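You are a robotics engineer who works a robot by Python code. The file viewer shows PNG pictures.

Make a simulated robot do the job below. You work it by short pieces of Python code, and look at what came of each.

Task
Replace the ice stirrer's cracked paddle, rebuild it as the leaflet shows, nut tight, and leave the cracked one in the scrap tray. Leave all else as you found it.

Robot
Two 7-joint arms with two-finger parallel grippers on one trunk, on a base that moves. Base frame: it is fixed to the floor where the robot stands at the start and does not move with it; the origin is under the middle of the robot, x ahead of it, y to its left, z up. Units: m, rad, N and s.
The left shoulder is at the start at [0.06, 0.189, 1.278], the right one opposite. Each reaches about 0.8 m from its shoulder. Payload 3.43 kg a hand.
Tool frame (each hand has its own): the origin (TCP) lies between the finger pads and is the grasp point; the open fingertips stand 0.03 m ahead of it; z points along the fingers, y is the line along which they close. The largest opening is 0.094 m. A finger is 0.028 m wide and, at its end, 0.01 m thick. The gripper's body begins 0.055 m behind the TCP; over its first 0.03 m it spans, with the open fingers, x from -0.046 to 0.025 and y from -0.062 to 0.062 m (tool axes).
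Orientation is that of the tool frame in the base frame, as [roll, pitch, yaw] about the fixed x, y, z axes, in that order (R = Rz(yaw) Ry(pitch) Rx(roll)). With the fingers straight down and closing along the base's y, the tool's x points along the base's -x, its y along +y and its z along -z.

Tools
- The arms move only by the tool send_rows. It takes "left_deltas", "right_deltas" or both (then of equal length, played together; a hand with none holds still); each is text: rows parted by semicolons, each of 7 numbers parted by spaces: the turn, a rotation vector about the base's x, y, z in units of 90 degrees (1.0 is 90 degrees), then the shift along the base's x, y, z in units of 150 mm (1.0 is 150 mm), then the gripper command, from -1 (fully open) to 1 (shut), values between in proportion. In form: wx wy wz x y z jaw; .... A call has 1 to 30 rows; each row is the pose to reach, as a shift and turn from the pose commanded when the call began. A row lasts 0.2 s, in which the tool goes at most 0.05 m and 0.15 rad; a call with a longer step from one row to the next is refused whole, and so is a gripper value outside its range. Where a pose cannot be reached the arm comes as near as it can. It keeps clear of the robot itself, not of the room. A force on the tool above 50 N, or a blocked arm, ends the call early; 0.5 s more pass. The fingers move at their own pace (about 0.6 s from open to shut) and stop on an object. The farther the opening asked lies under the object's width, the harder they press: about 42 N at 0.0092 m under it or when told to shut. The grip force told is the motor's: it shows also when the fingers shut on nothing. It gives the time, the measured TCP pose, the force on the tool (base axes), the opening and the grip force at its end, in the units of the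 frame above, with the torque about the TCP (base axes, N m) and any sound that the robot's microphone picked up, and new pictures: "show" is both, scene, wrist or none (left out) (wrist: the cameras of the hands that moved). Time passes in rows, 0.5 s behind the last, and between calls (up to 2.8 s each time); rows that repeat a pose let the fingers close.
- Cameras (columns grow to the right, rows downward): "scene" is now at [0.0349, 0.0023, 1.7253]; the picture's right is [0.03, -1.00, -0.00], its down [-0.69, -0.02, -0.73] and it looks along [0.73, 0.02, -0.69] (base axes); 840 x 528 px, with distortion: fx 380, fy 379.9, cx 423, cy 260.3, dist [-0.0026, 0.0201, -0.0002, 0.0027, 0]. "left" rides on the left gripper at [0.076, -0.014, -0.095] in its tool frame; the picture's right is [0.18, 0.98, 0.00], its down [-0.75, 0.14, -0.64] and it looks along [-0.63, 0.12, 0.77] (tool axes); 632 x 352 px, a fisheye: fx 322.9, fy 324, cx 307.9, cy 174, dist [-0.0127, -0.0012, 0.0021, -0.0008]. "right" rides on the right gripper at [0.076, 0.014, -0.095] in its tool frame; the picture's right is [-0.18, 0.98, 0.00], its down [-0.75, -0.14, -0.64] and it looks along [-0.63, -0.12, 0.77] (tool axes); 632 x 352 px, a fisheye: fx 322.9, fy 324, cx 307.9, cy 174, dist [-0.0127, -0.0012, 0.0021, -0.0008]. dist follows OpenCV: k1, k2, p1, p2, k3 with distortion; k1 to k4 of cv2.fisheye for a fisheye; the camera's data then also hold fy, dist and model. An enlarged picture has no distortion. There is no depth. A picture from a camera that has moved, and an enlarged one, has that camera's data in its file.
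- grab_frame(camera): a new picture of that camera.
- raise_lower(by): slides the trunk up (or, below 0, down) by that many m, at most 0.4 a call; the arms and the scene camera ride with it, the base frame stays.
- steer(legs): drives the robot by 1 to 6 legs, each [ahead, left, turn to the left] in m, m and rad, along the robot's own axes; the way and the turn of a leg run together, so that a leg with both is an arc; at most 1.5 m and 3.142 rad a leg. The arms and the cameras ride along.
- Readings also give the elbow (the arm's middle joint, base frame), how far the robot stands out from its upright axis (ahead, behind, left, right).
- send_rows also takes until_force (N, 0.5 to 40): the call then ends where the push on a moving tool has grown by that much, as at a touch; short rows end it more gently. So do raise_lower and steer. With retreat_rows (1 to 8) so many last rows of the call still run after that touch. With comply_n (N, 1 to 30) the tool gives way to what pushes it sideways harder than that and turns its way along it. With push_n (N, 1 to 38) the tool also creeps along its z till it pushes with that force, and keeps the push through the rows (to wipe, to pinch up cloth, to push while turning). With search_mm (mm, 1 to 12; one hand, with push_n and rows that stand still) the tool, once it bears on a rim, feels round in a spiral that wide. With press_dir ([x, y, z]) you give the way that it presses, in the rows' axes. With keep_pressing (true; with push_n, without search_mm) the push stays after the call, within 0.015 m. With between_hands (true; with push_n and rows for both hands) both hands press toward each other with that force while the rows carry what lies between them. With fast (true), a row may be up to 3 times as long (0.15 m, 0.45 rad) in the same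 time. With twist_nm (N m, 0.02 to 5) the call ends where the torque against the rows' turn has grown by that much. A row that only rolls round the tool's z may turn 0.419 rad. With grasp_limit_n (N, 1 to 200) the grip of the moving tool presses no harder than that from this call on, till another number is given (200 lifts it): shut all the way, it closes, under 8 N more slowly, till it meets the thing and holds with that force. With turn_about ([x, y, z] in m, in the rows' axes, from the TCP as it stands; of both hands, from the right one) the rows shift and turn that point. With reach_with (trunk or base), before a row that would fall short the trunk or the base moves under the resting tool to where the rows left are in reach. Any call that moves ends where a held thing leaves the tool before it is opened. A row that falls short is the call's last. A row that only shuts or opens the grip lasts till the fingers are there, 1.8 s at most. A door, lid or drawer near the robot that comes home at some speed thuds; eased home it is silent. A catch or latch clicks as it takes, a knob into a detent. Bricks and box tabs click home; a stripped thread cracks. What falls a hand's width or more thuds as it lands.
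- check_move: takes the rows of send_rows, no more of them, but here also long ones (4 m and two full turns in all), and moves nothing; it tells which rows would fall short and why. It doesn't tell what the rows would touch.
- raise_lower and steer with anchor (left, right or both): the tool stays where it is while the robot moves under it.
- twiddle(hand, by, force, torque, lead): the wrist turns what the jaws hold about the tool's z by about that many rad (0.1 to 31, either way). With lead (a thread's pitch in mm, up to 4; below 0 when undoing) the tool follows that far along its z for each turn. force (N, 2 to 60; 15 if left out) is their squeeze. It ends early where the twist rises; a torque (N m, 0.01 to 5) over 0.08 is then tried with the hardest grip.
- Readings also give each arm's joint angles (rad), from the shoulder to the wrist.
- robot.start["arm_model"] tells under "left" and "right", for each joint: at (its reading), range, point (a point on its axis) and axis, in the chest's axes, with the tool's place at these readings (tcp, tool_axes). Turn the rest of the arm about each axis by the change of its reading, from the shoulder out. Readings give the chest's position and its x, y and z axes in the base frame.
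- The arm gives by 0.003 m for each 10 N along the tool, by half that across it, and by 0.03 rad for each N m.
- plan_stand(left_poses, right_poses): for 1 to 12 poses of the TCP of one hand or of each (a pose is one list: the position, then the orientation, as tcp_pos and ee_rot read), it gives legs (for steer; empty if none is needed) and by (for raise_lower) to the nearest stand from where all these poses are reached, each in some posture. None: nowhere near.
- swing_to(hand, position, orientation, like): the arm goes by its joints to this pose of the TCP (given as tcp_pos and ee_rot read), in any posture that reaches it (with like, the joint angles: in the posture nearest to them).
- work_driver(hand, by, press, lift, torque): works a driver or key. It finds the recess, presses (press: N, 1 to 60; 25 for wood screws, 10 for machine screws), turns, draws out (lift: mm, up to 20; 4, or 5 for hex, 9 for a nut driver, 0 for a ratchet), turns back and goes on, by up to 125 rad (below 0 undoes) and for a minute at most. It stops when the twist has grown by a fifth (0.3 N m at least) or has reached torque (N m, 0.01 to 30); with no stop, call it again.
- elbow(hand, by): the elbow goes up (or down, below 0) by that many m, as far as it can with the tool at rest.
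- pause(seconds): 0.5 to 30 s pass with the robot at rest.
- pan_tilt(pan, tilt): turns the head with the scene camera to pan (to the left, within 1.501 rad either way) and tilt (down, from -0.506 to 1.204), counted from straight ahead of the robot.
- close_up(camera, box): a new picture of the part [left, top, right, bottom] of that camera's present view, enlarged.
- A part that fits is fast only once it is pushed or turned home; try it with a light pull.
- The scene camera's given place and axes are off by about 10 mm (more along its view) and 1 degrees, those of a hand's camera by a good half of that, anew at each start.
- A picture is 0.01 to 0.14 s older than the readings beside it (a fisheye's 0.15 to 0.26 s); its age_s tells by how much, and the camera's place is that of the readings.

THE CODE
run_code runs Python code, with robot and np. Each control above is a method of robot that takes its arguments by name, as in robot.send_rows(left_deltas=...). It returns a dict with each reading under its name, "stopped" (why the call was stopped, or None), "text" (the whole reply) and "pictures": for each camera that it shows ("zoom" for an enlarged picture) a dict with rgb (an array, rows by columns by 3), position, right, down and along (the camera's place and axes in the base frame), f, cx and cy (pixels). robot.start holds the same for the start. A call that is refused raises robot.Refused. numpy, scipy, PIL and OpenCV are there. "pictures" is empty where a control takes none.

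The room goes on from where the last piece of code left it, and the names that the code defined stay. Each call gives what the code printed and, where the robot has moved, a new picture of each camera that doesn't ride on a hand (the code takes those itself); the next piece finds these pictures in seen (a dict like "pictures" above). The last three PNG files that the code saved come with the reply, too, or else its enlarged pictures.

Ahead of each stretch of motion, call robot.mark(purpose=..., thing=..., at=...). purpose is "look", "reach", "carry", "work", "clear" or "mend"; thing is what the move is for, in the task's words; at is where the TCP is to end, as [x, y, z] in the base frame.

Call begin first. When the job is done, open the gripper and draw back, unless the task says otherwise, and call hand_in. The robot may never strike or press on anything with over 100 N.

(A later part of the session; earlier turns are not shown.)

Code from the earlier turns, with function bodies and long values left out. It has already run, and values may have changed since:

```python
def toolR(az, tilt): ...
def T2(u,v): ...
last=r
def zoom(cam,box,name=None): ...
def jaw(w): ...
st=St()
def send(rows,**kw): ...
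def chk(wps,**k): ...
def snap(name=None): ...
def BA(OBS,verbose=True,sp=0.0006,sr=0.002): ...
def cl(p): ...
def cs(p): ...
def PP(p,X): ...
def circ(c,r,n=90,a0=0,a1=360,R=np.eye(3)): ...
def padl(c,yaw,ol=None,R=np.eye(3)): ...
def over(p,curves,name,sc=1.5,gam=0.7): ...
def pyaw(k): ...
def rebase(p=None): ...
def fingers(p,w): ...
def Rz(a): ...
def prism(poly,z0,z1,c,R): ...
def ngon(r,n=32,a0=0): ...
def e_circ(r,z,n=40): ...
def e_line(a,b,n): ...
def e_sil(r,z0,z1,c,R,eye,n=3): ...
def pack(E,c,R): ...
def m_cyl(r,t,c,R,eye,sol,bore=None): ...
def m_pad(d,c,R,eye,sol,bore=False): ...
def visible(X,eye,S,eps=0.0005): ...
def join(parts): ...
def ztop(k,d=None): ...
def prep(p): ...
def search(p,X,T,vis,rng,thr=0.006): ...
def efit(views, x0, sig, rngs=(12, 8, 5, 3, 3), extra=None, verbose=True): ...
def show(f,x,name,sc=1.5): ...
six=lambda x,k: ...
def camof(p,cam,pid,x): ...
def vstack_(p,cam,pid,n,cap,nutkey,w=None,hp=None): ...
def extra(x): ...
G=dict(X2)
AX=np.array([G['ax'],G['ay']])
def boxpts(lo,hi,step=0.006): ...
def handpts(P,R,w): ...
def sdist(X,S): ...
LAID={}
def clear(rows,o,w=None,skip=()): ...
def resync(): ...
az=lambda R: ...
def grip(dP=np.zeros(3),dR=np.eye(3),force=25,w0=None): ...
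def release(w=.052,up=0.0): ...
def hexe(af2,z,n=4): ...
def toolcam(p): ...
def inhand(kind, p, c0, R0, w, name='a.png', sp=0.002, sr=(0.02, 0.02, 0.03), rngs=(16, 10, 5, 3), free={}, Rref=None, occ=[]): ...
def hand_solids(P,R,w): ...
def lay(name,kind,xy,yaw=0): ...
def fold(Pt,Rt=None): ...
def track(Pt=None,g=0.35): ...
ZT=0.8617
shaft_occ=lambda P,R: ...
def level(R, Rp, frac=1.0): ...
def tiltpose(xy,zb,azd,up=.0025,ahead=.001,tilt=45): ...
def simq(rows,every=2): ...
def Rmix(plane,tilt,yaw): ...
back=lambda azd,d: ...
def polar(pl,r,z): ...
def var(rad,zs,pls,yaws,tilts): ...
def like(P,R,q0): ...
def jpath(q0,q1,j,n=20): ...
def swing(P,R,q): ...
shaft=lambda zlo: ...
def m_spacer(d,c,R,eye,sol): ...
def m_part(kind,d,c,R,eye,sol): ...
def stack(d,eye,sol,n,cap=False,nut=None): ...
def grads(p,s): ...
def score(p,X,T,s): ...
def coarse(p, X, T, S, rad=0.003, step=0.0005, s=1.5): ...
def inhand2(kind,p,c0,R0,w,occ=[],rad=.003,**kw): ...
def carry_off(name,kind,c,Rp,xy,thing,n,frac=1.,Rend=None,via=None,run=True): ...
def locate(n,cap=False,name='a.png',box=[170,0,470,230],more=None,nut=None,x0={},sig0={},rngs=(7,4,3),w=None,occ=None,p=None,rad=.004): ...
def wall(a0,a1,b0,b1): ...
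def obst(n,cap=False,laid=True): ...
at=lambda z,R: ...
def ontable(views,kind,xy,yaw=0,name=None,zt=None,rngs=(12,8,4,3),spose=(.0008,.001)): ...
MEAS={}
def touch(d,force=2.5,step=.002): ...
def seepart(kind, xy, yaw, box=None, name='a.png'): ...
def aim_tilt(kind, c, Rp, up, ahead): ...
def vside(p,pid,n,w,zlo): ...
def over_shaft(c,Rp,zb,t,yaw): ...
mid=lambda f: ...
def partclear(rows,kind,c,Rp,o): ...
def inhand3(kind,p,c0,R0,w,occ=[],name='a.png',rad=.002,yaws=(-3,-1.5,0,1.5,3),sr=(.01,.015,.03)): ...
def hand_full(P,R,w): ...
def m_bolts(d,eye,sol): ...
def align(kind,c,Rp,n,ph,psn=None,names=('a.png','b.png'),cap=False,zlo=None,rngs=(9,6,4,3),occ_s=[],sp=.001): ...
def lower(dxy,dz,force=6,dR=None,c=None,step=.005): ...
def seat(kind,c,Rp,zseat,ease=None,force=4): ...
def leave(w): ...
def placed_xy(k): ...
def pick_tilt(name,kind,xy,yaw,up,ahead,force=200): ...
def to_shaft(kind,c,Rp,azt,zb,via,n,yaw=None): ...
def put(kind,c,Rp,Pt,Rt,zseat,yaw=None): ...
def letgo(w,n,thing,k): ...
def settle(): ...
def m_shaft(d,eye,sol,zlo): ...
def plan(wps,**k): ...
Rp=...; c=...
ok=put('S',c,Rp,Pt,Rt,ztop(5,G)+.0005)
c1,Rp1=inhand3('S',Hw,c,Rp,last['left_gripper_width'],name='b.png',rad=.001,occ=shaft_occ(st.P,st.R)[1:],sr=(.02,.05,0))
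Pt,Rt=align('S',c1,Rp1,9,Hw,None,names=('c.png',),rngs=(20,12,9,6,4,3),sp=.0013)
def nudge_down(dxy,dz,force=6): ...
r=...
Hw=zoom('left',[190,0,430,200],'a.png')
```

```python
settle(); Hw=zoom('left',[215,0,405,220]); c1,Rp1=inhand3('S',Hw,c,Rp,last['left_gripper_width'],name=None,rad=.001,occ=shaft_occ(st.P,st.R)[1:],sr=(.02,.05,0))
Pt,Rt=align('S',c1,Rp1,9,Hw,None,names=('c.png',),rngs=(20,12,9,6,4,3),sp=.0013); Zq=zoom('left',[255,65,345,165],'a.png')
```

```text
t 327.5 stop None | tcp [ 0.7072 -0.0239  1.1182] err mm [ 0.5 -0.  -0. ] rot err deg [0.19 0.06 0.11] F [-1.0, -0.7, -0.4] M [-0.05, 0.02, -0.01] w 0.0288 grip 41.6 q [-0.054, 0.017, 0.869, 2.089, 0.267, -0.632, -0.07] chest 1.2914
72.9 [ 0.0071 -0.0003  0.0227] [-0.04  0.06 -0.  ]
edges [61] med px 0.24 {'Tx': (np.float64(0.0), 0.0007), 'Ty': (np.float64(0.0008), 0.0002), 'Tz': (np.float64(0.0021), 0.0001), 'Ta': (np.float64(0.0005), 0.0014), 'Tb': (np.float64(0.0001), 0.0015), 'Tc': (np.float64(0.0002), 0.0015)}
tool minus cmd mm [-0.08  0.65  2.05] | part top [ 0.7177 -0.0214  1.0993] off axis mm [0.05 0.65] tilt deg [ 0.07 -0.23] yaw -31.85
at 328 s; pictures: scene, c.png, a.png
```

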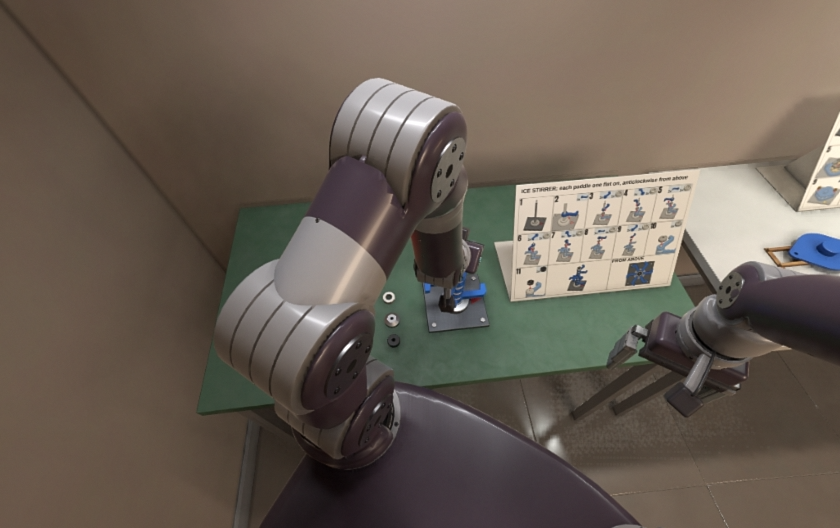

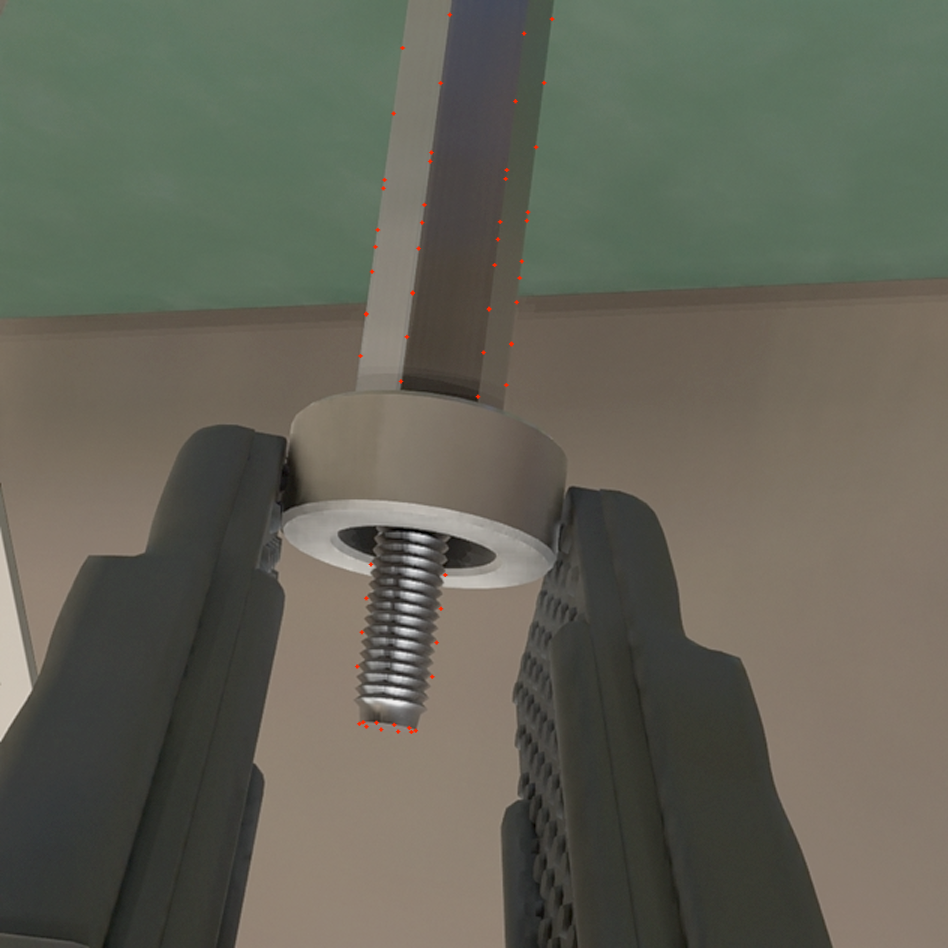

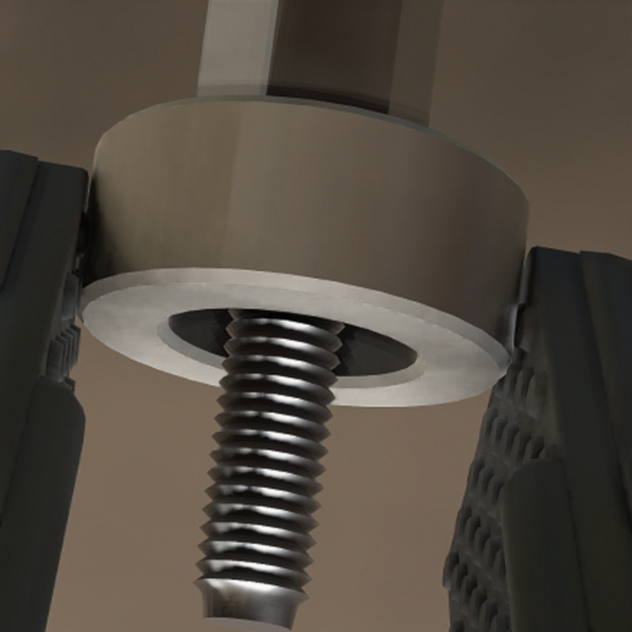

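```python
st.P=st.P+.8*(Pt-st.P); r=nudge_down(np.array([-.0003,-.0008]),.012,force=9)
if not r['stopped']:
    robot.mark(purpose='carry',thing='spacer',at=list(st.P+[0,0,ztop(5,G)-1.076])); r=seat('S',c,Rp,ztop(5,G)+.0005)
Hw=zoom('left',[190,0,430,200],'a.png')
```

```text
t 328.9 stop None | tcp [ 0.7064 -0.0245  1.1082] err mm [ 0.  -0.4  0.3] rot err deg [0.31 0.02 0.23] F [-0.5, 0.7, 0.4] M [0.03, 0.01, 0.01] w 0.0288 grip 41.7 q [-0.061, 0.049, 0.894, 2.066, 0.267, -0.665, -0.059] chest 1.2915
  > left joints allow a turn about the tool's z of: [2.967, -3.142]
t 330.4 stop None | tcp [ 0.7059 -0.0249  1.0457] err mm [-0.5 -0.8 -2. ] rot err deg [0.23 0.01 0.15] F [0.1, -0.2, 0.6] M [-0.05, 0.02, -0.01] w 0.0288 grip 42.1 q [-0.056, 0.243, 1.019, 1.911, 0.216, -0.826, 0.0] chest 1.2914
  > left joints allow a turn about the tool's z of: [2.967, -2.967]
t 331.6 stop stopped in row 4 (left hand): the force on the tool changed by as much as was asked; the commanded pose now lies on the row's line, as far along as the tool got | tcp [ 0.7063 -0.0253  1.0404] err mm [0. 0. 0.] rot err deg [0. 0. 0.] F [-1.1, -1.2, -0.2] M [-0.02, 0.03, -0.01] w 0.0288 grip 41.9 q [-0.059, 0.26, 1.025, 1.895, 0.218, -0.831, 0.002] chest 1.2914
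  > left joints allow a turn about the tool's z of: [2.967, -2.967]
  > stopped in row 4 (left hand): the force on the tool changed by as much as was asked; the commanded pose now lies on the row's line, as far along as the tool got
part bottom z 1.0073701486519426 seat 1.0086897126183683
at 332 s; pictures: scene, a.png
```

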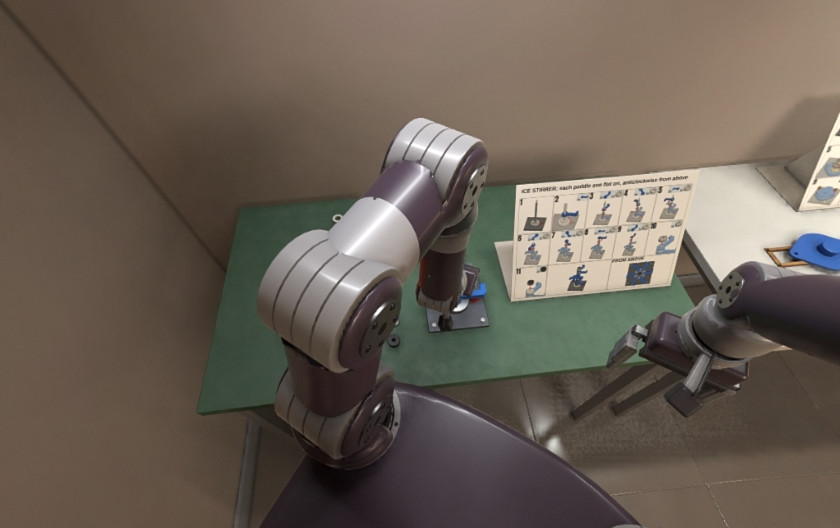

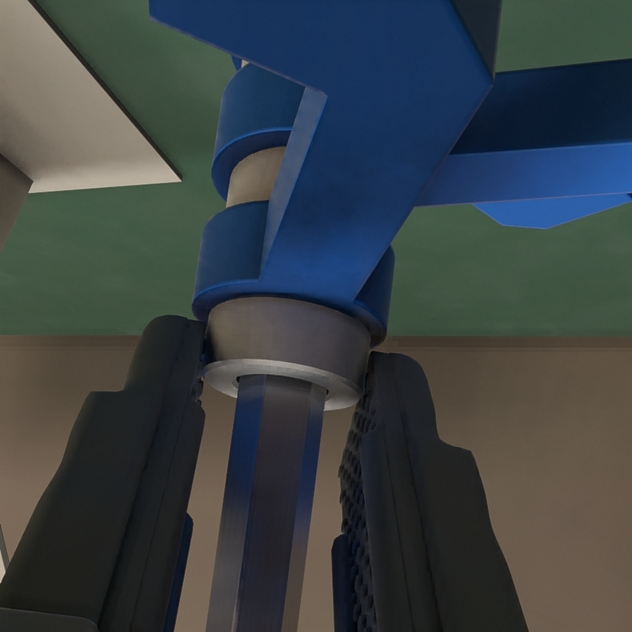

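```python
letgo(.048,10,'spacer',5)
xy=LAID['P6']['xy']*.7+MEAS['P6'][0]*.3; yw=MEAS['P6'][1]; azg=(np.degrees(yw)%360)-180-19; tgt,Rg=tiltpose(xy,ZT,azg,up=.004,ahead=.0005,tilt=45.5); jo=jaw(.056); print(azg)
wps=leave(.048)+[([*T2(.04,.11),1.09],toolR(22,45.5),jo),([*T2(.24,.18),1.0],toolR(42,45.5),jo),(tgt+[0,0,.035],Rg,jo),(tgt,Rg,jo,.012)]
rows=plan(wps); clear(rows,obst(10,False)); chk(wps); qs=simq(rows,4)
```

```text
t 332.6 stop None | tcp [ 0.7085 -0.0231  1.0396] err mm [ 2.1  1.  -0.8] rot err deg [-0.3  -0.03  0.07] F [-0.5, 0.0, -0.4] M [-0.01, 0.02, 0.0] w 0.0477 grip 0.1 q [-0.051, 0.262, 1.026, 1.892, 0.204, -0.833, 0.012] chest 1.2914
  > left joints allow a turn about the tool's z of: [2.967, -2.967]
edges [296] med px 0.4 {'qx': (np.float64(0.0002), 0.0002), 'qy': (np.float64(-0.0002), 0.0002), 'qz': (np.float64(0.0014), 0.0002), 'qa': (np.float64(0.0014), 0.0008), 'qb': (np.float64(0.001), 0.001), 'qc': (np.float64(0.0005), 0.0013), 'd5': (np.float64(0.0637), 0.0027), 's5': (np.float64(-0.0038), 0.0019), 'd4': (np.float64(0.0139), 0.005), 's4': (np.float64(0.0004), 0.0073)}
true tcp [ 0.7075 -0.0233  1.0413] minus cmd mm [1.15 0.83 0.95] deg [-0.12 -0.04  0.25]
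47.55904565983138
clear mm: {'finger-stack': (9, 0), 'finger-shaft': (13, 4), 'finger-P6': (9, 19), 'finger-table': (4, 20), 'body-shaft': (14, 0), 'cam-P8': (17, 20)}
21 rows: every row is in reach
0 [-0.05  0.23  1.02  1.93  0.21 -0.82  0.  ] step 0.04 0.0 0.0
4 [ 0.12  0.03  0.96  2.14  0.14 -0.78 -0.01] step 0.15 0.0 0.0
8 [ 0.43  0.36  0.87  1.74  0.09 -0.63 -0.02] step 0.13 0.0 0.0
12 [ 0.52  0.91  0.59  1.22  0.41 -0.39 -0.23] step 0.16 0.0 0.0
16 [ 0.55  1.45  0.16  0.91  0.87 -0.24 -0.67] step 0.08 0.0 0.0
20 [ 0.55  1.59  0.09  0.83  0.92 -0.23 -0.72] step 0.0 0.0 0.0
at 333 s; pictures: scene, c.png
```

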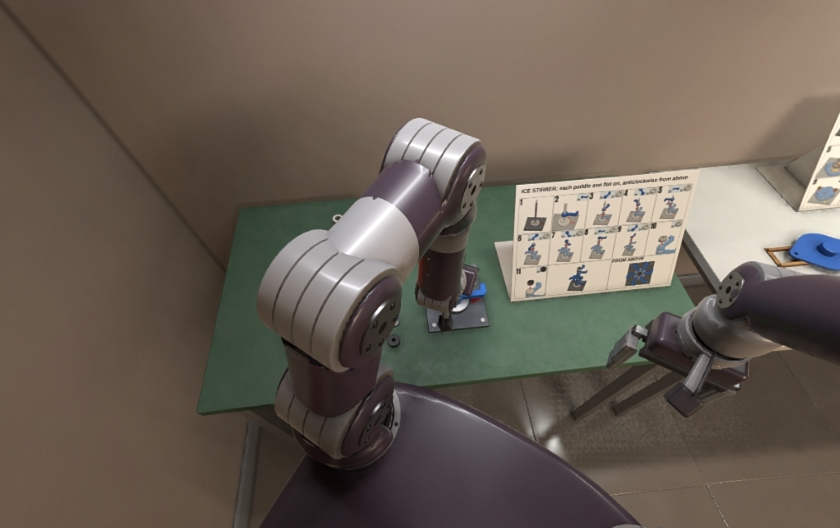

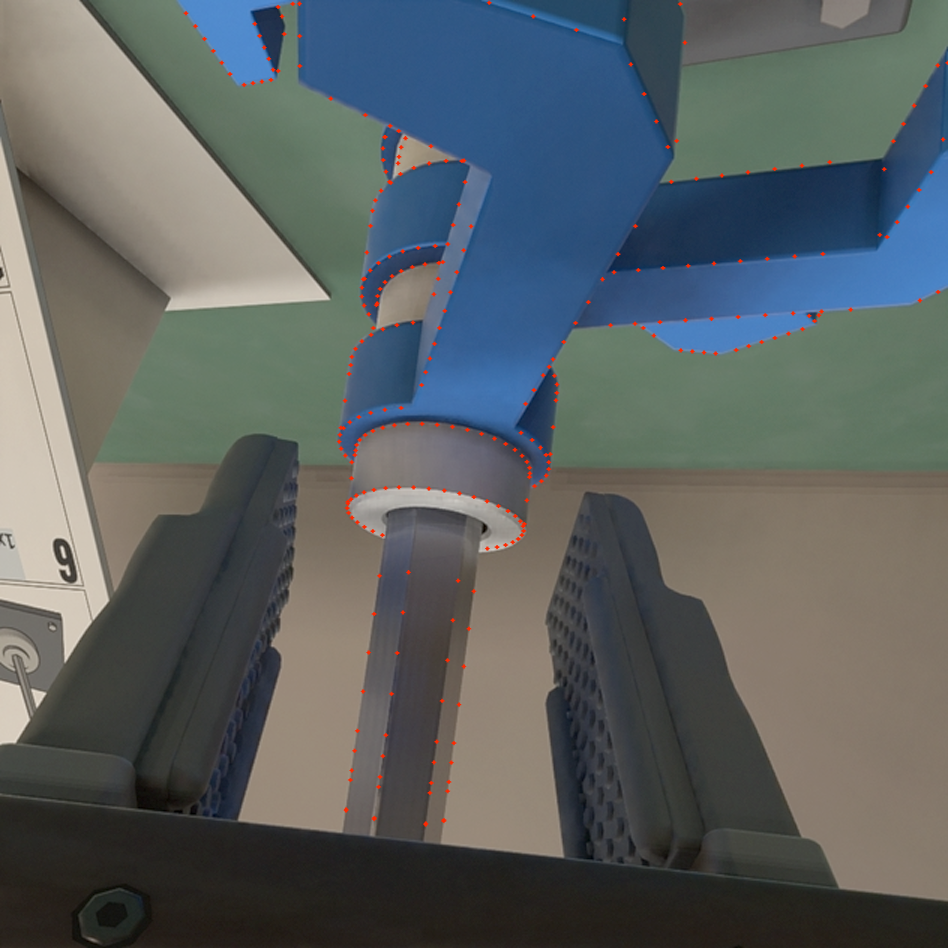

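```python
wps=leave(.048)+[([*T2(.0,.115),1.10],toolR(20,45.5),jo),([*T2(.24,.18),1.0],toolR(42,45.5),jo),(tgt+[0,0,.035],Rg,jo),(tgt,Rg,jo,.012)]
rows=plan(wps); clear(rows,obst(10,False)); chk(wps)
robot.mark(purpose='reach',thing='sixth paddle',at=list(tgt)); r=send(rows)
c,Rp=pick_tilt('P6','P',xy,yw,.0025,.0005)
if c is not None and .032<last['left_gripper_width']<.037:
    rows,Ph,Rh=to_shaft('P',c,Rp,None,1.1245,[([*T2(.19,.13),1.13],.4),([*T2(.07,.045),1.182],.85)],10,yaw=pyaw(6))
```

```text
clear mm: {'finger-stack': (9, 0), 'finger-shaft': (15, 0), 'finger-P6': (9, 20), 'finger-table': (4, 21), 'body-shaft': (14, 0), 'cam-P8': (17, 21)}
22 rows: every row is in reach
t 338.1 stop None | tcp [0.8562 0.3354 0.8989] err mm [-0.2 -0.1  2.2] rot err deg [-0.07  0.1  -0.17] F [-0.7, -0.1, -1.3] M [-0.02, 0.03, 0.02] w 0.0555 grip 0.2 q [0.553, 1.538, 0.159, 0.822, 0.88, -0.237, -0.682] chest 1.2918
  > left joints allow a turn about the tool's z of: [2.269, -4.887]
coarse mm [ 0.73 -1.71  0.01]
edges [108] med px 0.28 {'hx': (np.float64(0.0001), 0.0002), 'hy': (np.float64(0.0), 0.0001), 'hz': (np.float64(-0.0002), 0.0003), 'ha': (np.float64(0.0007), 0.0028), 'hb': (np.float64(0.0011), 0.0018), 'hc': (np.float64(0.0043), 0.0021)}
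in tool [ 0.0084 -0.0015  0.0238] rot vs expected deg [0.04 0.06 0.25]
shift mm [ 1.15 -1.02 -3.17]
t 339.9 stop None | tcp [0.8567 0.3331 0.8955] err mm [-0.7 -1.2  1.5] rot err deg [-0.01 -0.08 -0.03] F [-1.0, -0.2, 1.4] M [0.02, 0.02, 0.01] w 0.0342 grip 42.7 q [0.548, 1.55, 0.155, 0.812, 0.88, -0.241, -0.679] chest 1.2919
  > left joints allow a turn about the tool's z of: [2.269, -4.887]
80.7 [ 0.0066 -0.0003  0.0239] [-0.32  0.14 -0.56]
79.2 [ 0.0066 -0.0004  0.0237] [ 0.06 -0.21 -1.45]
77.0 [ 0.0068 -0.0002  0.0235] [-0.2  -0.11 -0.25]
75.8 [ 0.0069 -0.0004  0.0232] [-0.07 -0.16 -1.99]
52.4 [ 0.007  -0.0004  0.023 ] [-0.2  -0.05  2.56]
level deg 0.4546079132453542 corner above bottom mm 4.401667137831396
clear mm: {'finger-shaft': (9, 19), 'finger-table': (11, 0), 'cam-P8': (24, 0)}
part clear mm: {'shaft': (20, 16)}
20 rows: every row is in reach
off axis at stud top [np.float64(0.0), np.float64(0.0), np.float64(0.0)]
at 340 s; pictures: scene, b.png, a.png
```

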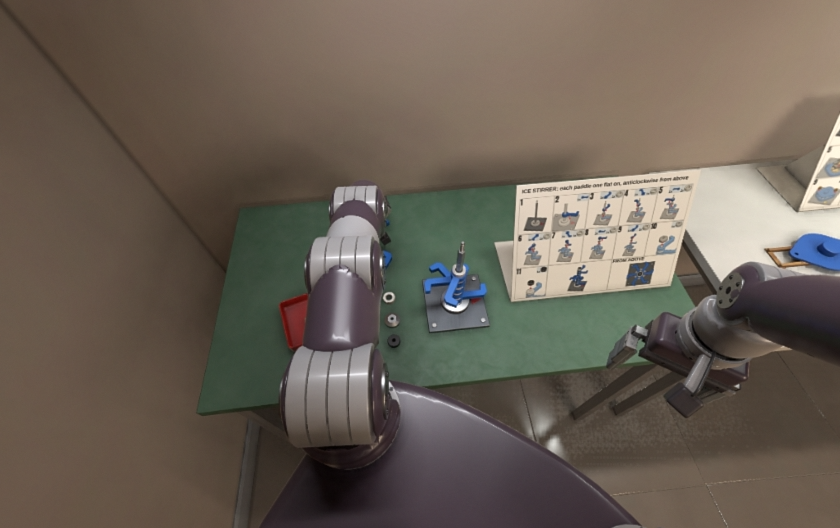

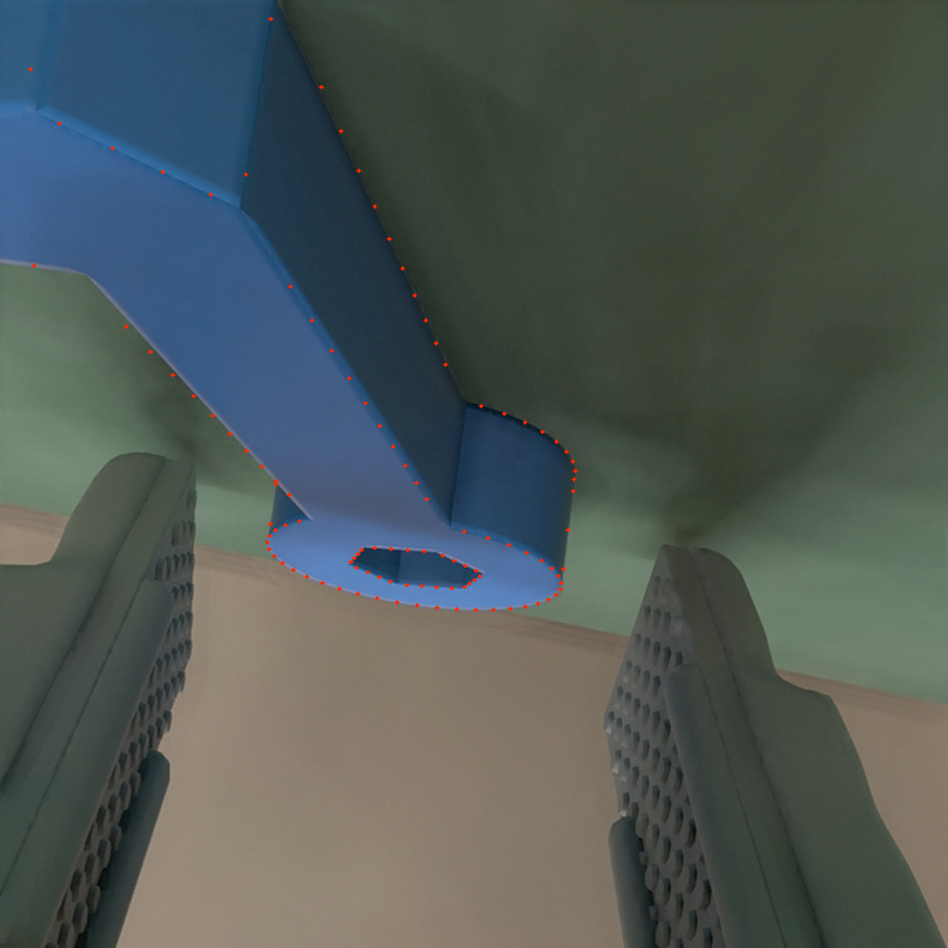

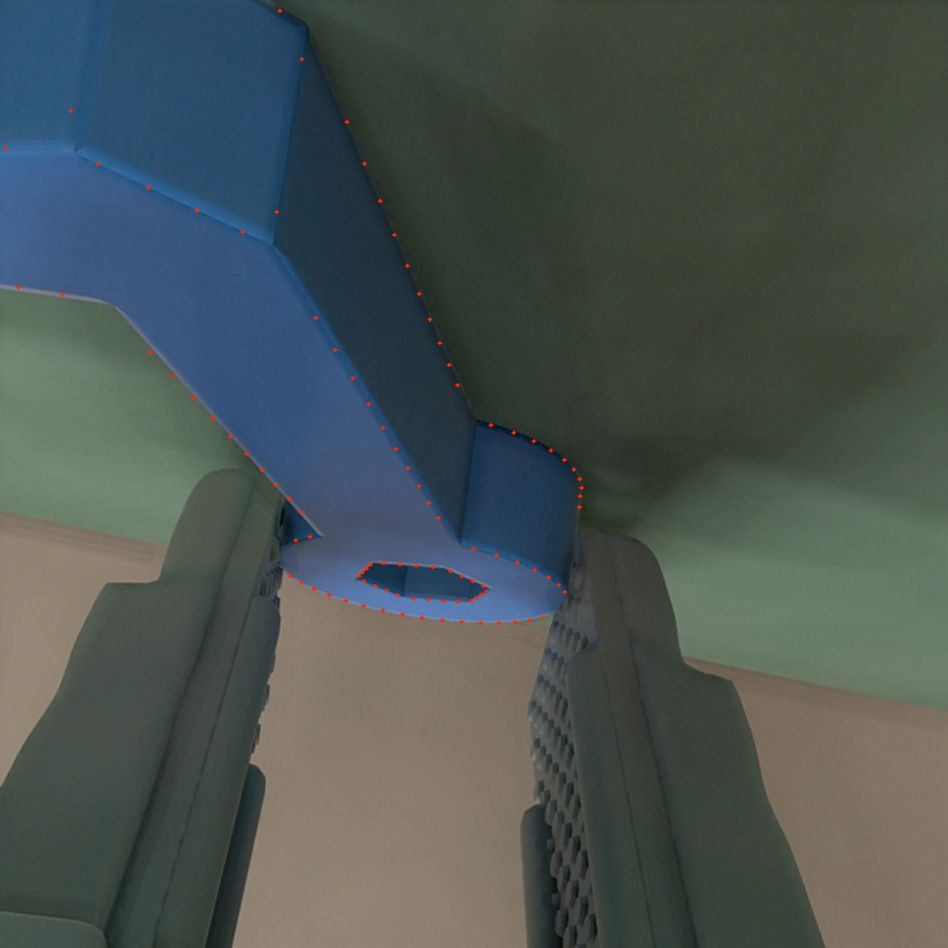

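```python
robot.mark(purpose='carry',thing='sixth paddle',at=list(Ph+[0,0,ztop(6,G)-.014-1.1245])); send(rows); settle()
Hv=zoom('left',[90,0,400,190]); c,Rp=inhand3('P',Hv,c,Rp,last['left_gripper_width'],name='b.png',yaws=(-1,0,1),rad=.001)
Hw=zoom('left',[240,0,390,150]); Pt,Rt=align('P',c,Rp,10,Hw,None,rngs=(30,20,14,9,6,4,3),sp=.0013); print(np.degrees(pyaw(6))-360)
```

```text
t 344.4 stop None | tcp [ 0.7076 -0.0337  1.161 ] err mm [-1.5 -2.8  1. ] rot err deg [ 0.01  0.11 -0.13] F [0.4, 0.8, -1.2] M [0.03, 0.01, 0.0] w 0.0342 grip 42.6 q [-0.361, 0.253, 0.415, 2.129, 1.536, -0.712, -0.485] chest 1.2922
  > left joints allow a turn about the tool's z of: [2.618, -3.84]
t 344.9 stop None | tcp [ 0.7089 -0.032   1.1604] err mm [-0.2 -1.1  0.4] rot err deg [ 0.01  0.11 -0.13] F [0.5, -0.1, -0.4] M [0.02, -0.01, 0.0] w 0.0342 grip 41.6 q [-0.36, 0.255, 0.414, 2.126, 1.538, -0.712, -0.489] chest 1.2922
112.0 [ 0.0065 -0.0002  0.0243] [0.28 0.09 0.14]
111.7 [ 0.0065 -0.0002  0.0243] [0.3  0.03 0.04]
111.7 [ 0.0065 -0.0002  0.0243] [0.32 0.03 0.02]
edges [33] med px 0.5 {'Tx': (np.float64(-0.0008), 0.0005), 'Ty': (np.float64(0.0004), 0.0006), 'Tz': (np.float64(0.0009), 0.0005), 'Ta': (np.float64(-0.0001), 0.0015), 'Tb': (np.float64(-0.0001), 0.0015), 'Tc': (np.float64(0.0), 0.0015)}
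tool minus cmd mm [-0.93 -0.69  1.53] | part top [ 0.717  -0.0224  1.1397] off axis mm [-0.73 -0.36] tilt deg [-0.19  0.12] yaw -113.42
-113.31152377170625
at 345 s; pictures: scene, b.png, a.png
```

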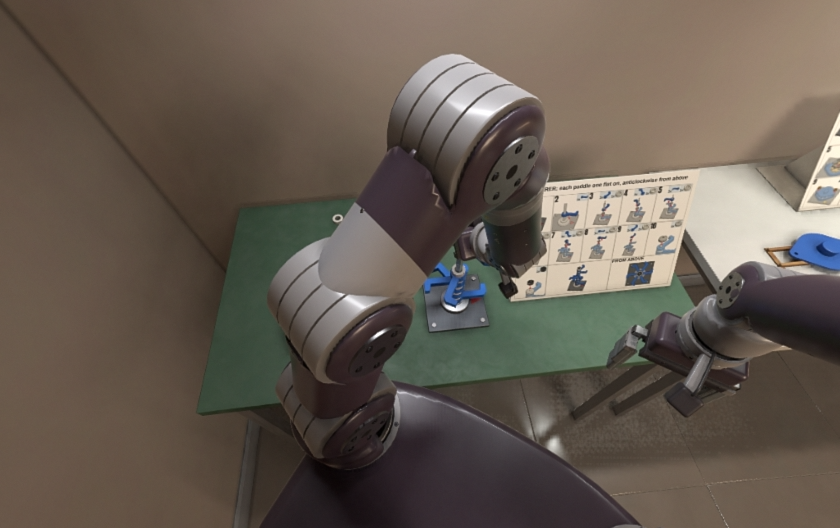

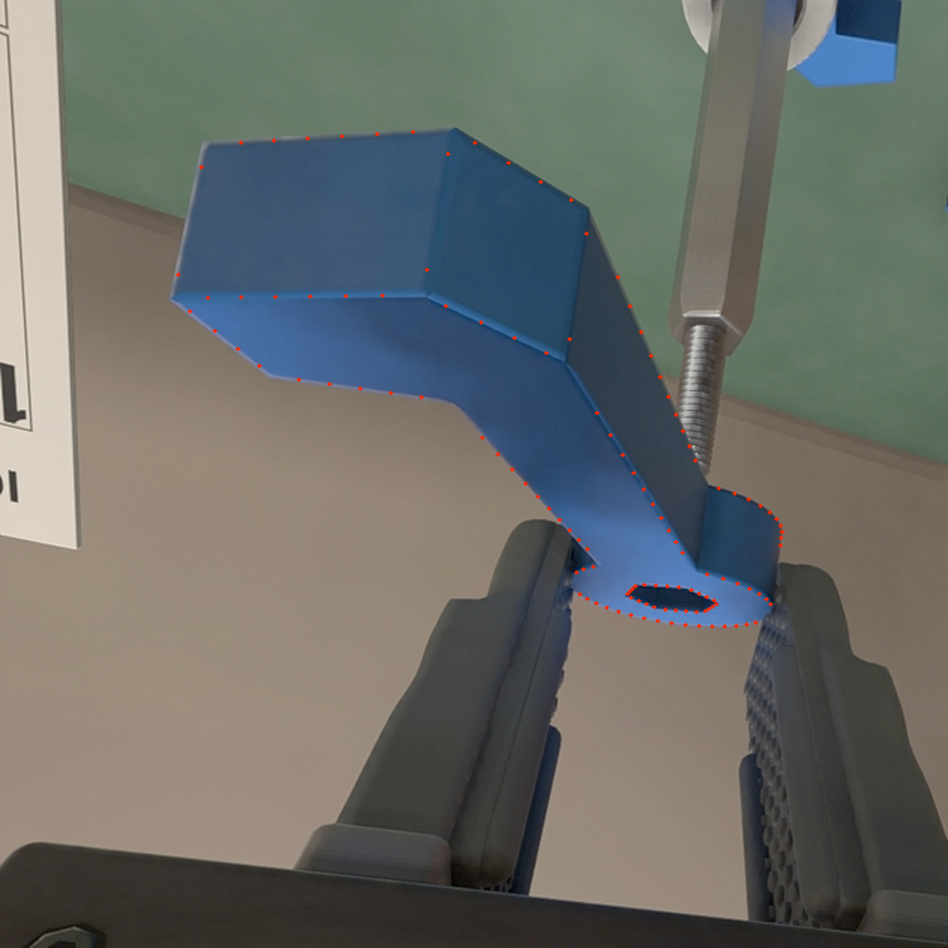

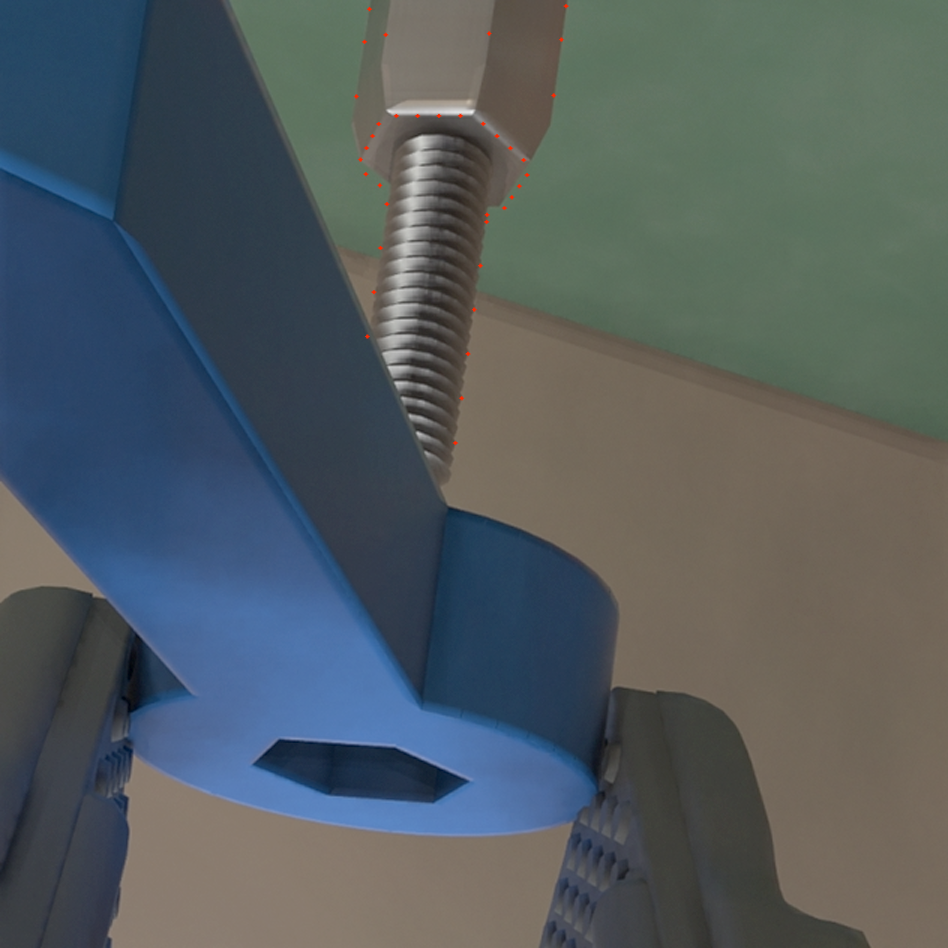

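```python
def put(kind,c,Rp,Pt,Rt,zseat,yaw=None,gain=.75,force=9):
    t=dict(P=.014,S=.012)[kind]; st.P=st.P+(Pt-st.P)*.8; cw=Pt+Rt@c; dR=None
    if yaw is not None:
        e=(yaw-np.arctan2(*(Rt@Rp[:,0])[1::-1])+np.pi)%(2*np.pi)-np.pi; dR=Rz(e)
    r=lower((AX-cw[:2])*gain,cw[2]-t-max(1.076,zseat+.007),dR=dR,c=c,force=force)
    if r['stopped']: print('blocked; part bottom z',(st.P+st.R@c)[2]-t); return False
    r=seat(kind,c,Rp,zseat); zb=(st.P+st.R@c)[2]-t
    return abs(zb-zseat)<.003
ok=put('P',c,Rp,Pt,Rt,ztop(6,G)-.014+.0003,yaw=pyaw(6)); print(ok)
Hw=zoom('left',[190,0,430,200],'a.png')
```

```text
t 347.3 stop stopped in row 10 (left hand): the force on the tool changed by as much as was asked; the commanded pose now lies on the row's line, as far along as the tool got | tcp [ 0.7086 -0.0339  1.1242] err mm [0. 0. 0.] rot err deg [0. 0. 0.] F [0.7, 0.3, 0.2] M [0.02, 0.0, -0.01] w 0.0342 grip 42.7 q [-0.365, 0.33, 0.504, 2.065, 1.419, -0.73, -0.328] chest 1.2922
  > left joints allow a turn about the tool's z of: [2.793, -3.84]
  > stopped in row 10 (left hand): the force on the tool changed by as much as was asked; the commanded pose now lies on the row's line, as far along as the tool got
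blocked; part bottom z 1.0882375567803952
False
at 347 s; pictures: scene, a.png
```

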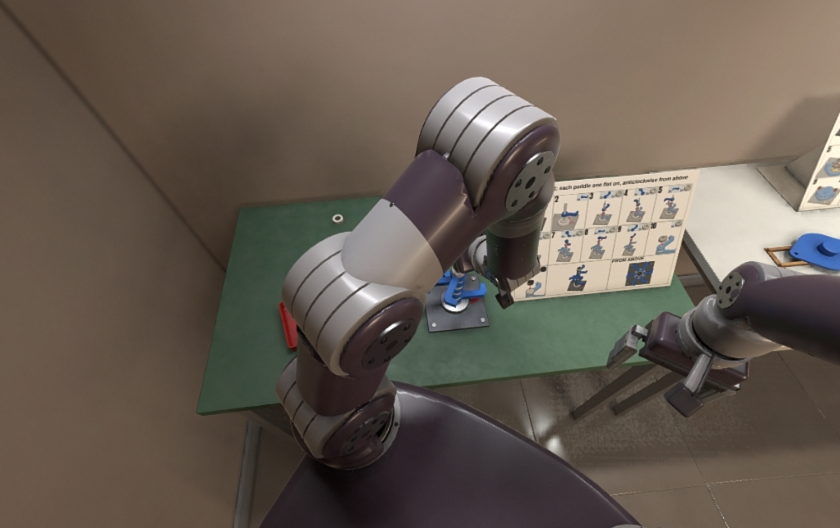

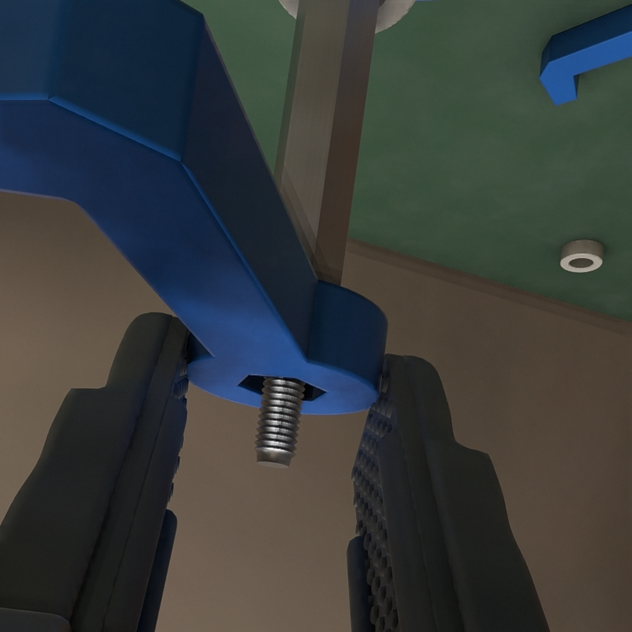

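```python
settle(); print(st.P, track(g=0)-st.P)
Hv=zoom('left',[90,0,400,190]); c1,Rp1=inhand3('P',Hv,c,Rp,last['left_gripper_width'],name=None,yaws=(-1,0,1),rad=.001,occ=shaft_occ(st.P,st.R)[1:])
G['d5']=.055
Hw=zoom('left',[160,0,480,190]); Pt,Rt=align('P',c1,Rp1,10,Hw,None,rngs=(14,9,6,4,3),sp=.0015)
Zq=zoom('left',[265,100,335,170],'b.png'); Zh=zoom('scene',[425,225,505,320],'c.png')
```

```text
t 347.8 stop None | tcp [ 0.7085 -0.034   1.1243] err mm [-0.4 -2.8  0.3] rot err deg [ 0.2  -0.11 -0.22] F [-0.4, -0.2, 0.1] M [0.02, -0.03, -0.02] w 0.0342 grip 42.4 q [-0.365, 0.33, 0.504, 2.066, 1.419, -0.73, -0.328] chest 1.2922
[ 0.7089 -0.0312  1.124 ] [-0.0003 -0.003   0.0001]
103.6 [ 0.0065 -0.0003  0.0243] [ 0.05 -0.02 -0.12]
103.0 [ 0.0066 -0.0002  0.024 ] [ 0.32 -0.14 -0.14]
103.0 [ 0.0066 -0.0002  0.024 ] [ 0.32 -0.14 -0.13]
edges [208] med px 0.51 {'Tx': (np.float64(-0.0006), 0.0002), 'Ty': (np.float64(0.0006), 0.0002), 'Tz': (np.float64(0.0025), 0.0002), 'Ta': (np.float64(0.0002), 0.001), 'Tb': (np.float64(0.0003), 0.001), 'Tc': (np.float64(0.0015), 0.0012)}
tool minus cmd mm [-0.77 -1.39  2.52] | part top [ 0.717  -0.0233  1.1048] off axis mm [-0.69 -1.23] tilt deg [-0.39 -0.26] yaw -113.44
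at 348 s; pictures: scene, a.png, b.png, c.png
```

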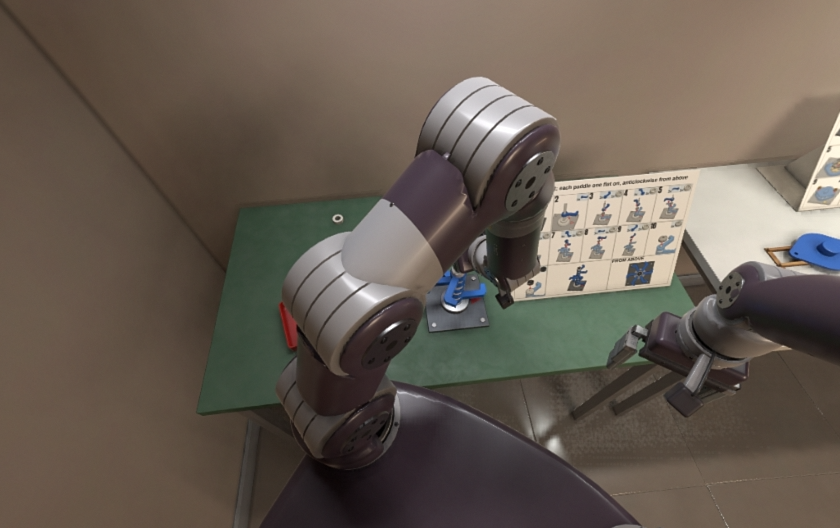

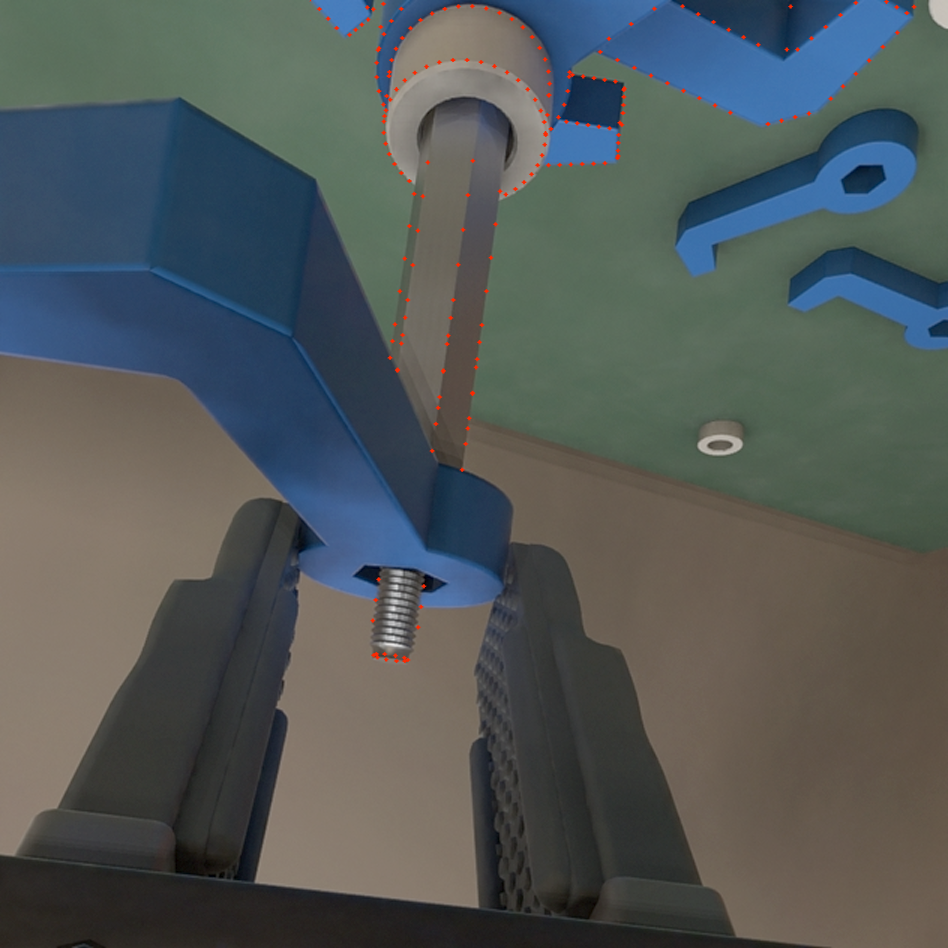

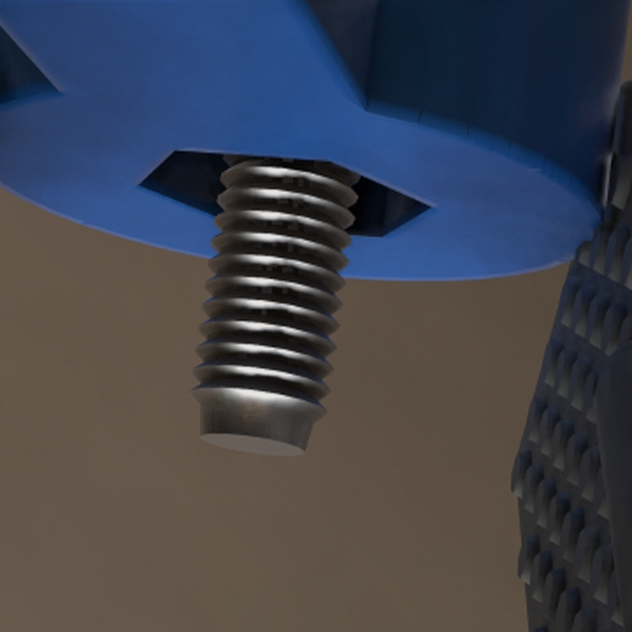

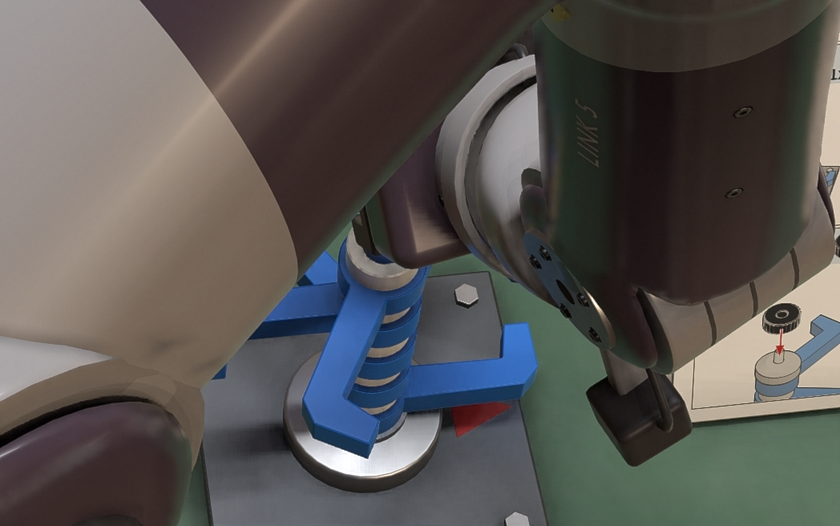

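```python
robot.mark(purpose='mend',thing='sixth paddle',at=list(st.P+[0,0,-.014]))
st.P=st.P+.8*(Pt-st.P); r=nudge_down(np.array([.0008,.0014]),.015,force=9)
if not r['stopped']:
    robot.mark(purpose='carry',thing='sixth paddle',at=list(st.P+[0,0,ztop(6,G)-.014-1.076])); r=seat('P',c,Rp,ztop(6,G)-.014+.0003)
Hw=zoom('left',[190,0,430,200],'a.png')
```

```text
t 349.5 stop None | tcp [ 0.7097 -0.0309  1.1079] err mm [ 0.6  0.  -3.1] rot err deg [ 0.28 -0.19 -0.22] F [0.0, -1.7, 0.2] M [-0.02, 0.02, -0.01] w 0.0342 grip 41.8 q [-0.356, 0.363, 0.541, 2.037, 1.368, -0.733, -0.269] chest 1.2922
  > left joints allow a turn about the tool's z of: [2.793, -3.84]
t 351.5 stop None | tcp [ 0.71   -0.0319  1.0587] err mm [ 0.9 -0.4 -3.4] rot err deg [-0.31  0.01 -0.35] F [0.3, -0.2, -0.1] M [-0.04, 0.0, 0.02] w 0.0342 grip 42.5 q [-0.353, 0.482, 0.639, 1.93, 1.248, -0.754, -0.106] chest 1.2922
  > left joints allow a turn about the tool's z of: [2.967, -3.665]
t 352.7 stop stopped in row 3 (left hand): the force on the tool changed by as much as was asked; the commanded pose now lies on the row's line, as far along as the tool got | tcp [ 0.7089 -0.0308  1.0539] err mm [0. 0. 0.] rot err deg [0. 0. 0.] F [0.9, -1.3, -0.9] M [0.02, -0.02, 0.02] w 0.0342 grip 41.7 q [-0.353, 0.492, 0.644, 1.922, 1.241, -0.757, -0.096] chest 1.2922
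  > left joints allow a turn about the tool's z of: [2.967, -3.665]
  > stopped in row 3 (left hand): the force on the tool changed by as much as was asked; the commanded pose now lies on the row's line, as far along as the tool got
part bottom z 1.0186809361722697 seat 1.0203796959041185
at 353 s; pictures: scene, a.png
```

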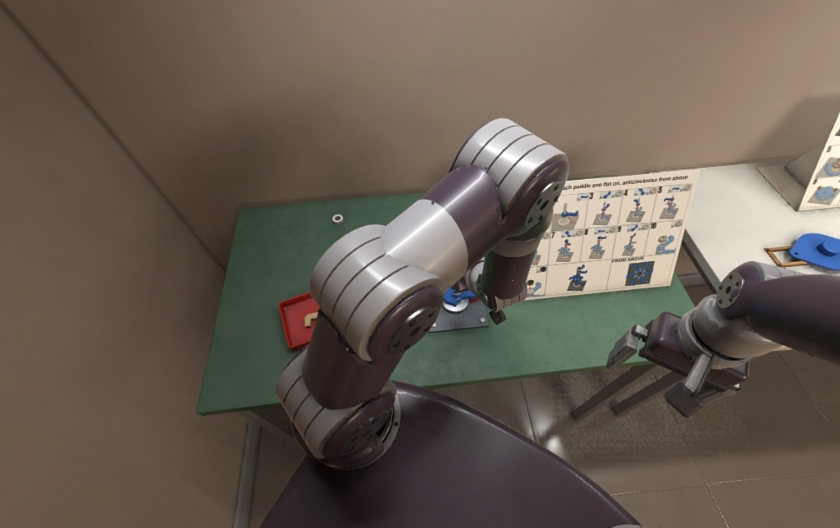

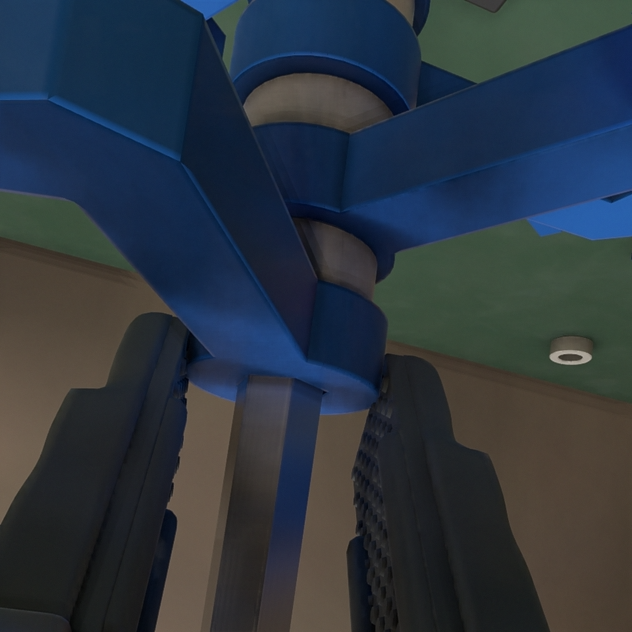

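```python
G['d6']=.05; G['d5']=.02; G['d4']=0.; letgo(.054,11,'sixth paddle',6)
xy=LAID['S6']['xy']*.6+MEAS['S6'][0]*.4+[-.0005,-.002]; tgt,Rg=tiltpose(xy,ZT,45,up=.0045,ahead=.001,tilt=45.5); jo=jaw(.048)
P=st.P.copy(); a=az(st.R)
wps=[(P+back(a,.012)+[0,0,.025],st.R,jaw(.054),.02),(P+back(a,.04)+[0,0,.095],st.R,jaw(.054)),([*T2(.0,.09),1.165],toolR(45,45.5),jo),([*T2(.23,.25),1.01],Rg,jo),(tgt+[0,0,.035],Rg,jo),(tgt,Rg,jo,.012)]
rows=plan(wps); clear(rows,obst(11,False)); chk(wps)
```

```text
t 353.4 stop None | tcp [ 0.7084 -0.0304  1.0543] err mm [-0.7  1.1 -0.1] rot err deg [-0.2   0.13 -0.13] F [0.5, 0.0, 0.1] M [0.0, -0.03, -0.01] w 0.0542 grip 0.1 q [-0.353, 0.49, 0.644, 1.923, 1.241, -0.756, -0.099] chest 1.2922
  > left joints allow a turn about the tool's z of: [2.967, -3.665]
edges [364] med px 0.37 {'qx': (np.float64(0.0005), 0.0002), 'qy': (np.float64(0.0016), 0.0002), 'qz': (np.float64(0.0005), 0.0002), 'qa': (np.float64(0.0014), 0.0009), 'qb': (np.float64(-0.0005), 0.0009), 'qc': (np.float64(-0.0005), 0.0014), 'd6': (np.float64(0.0567), 0.0024), 's6': (np.float64(-0.0073), 0.0023), 'd5': (np.float64(0.0163), 0.0032), 's5': (np.float64(0.0054), 0.0032)}
true tcp [ 0.7091 -0.0295  1.056 ] minus cmd mm [0.05 1.96 1.56] deg [-0.14  0.18 -0.22]
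clear mm: {'finger-stack': (8, 0), 'finger-shaft': (9, 5), 'finger-S6': (9, 21), 'finger-table': (4, 23), 'body-shaft': (15, 0), 'cam-P7': (19, 23)}
24 rows: every row is in reach
at 353 s; pictures: scene, c.png
```

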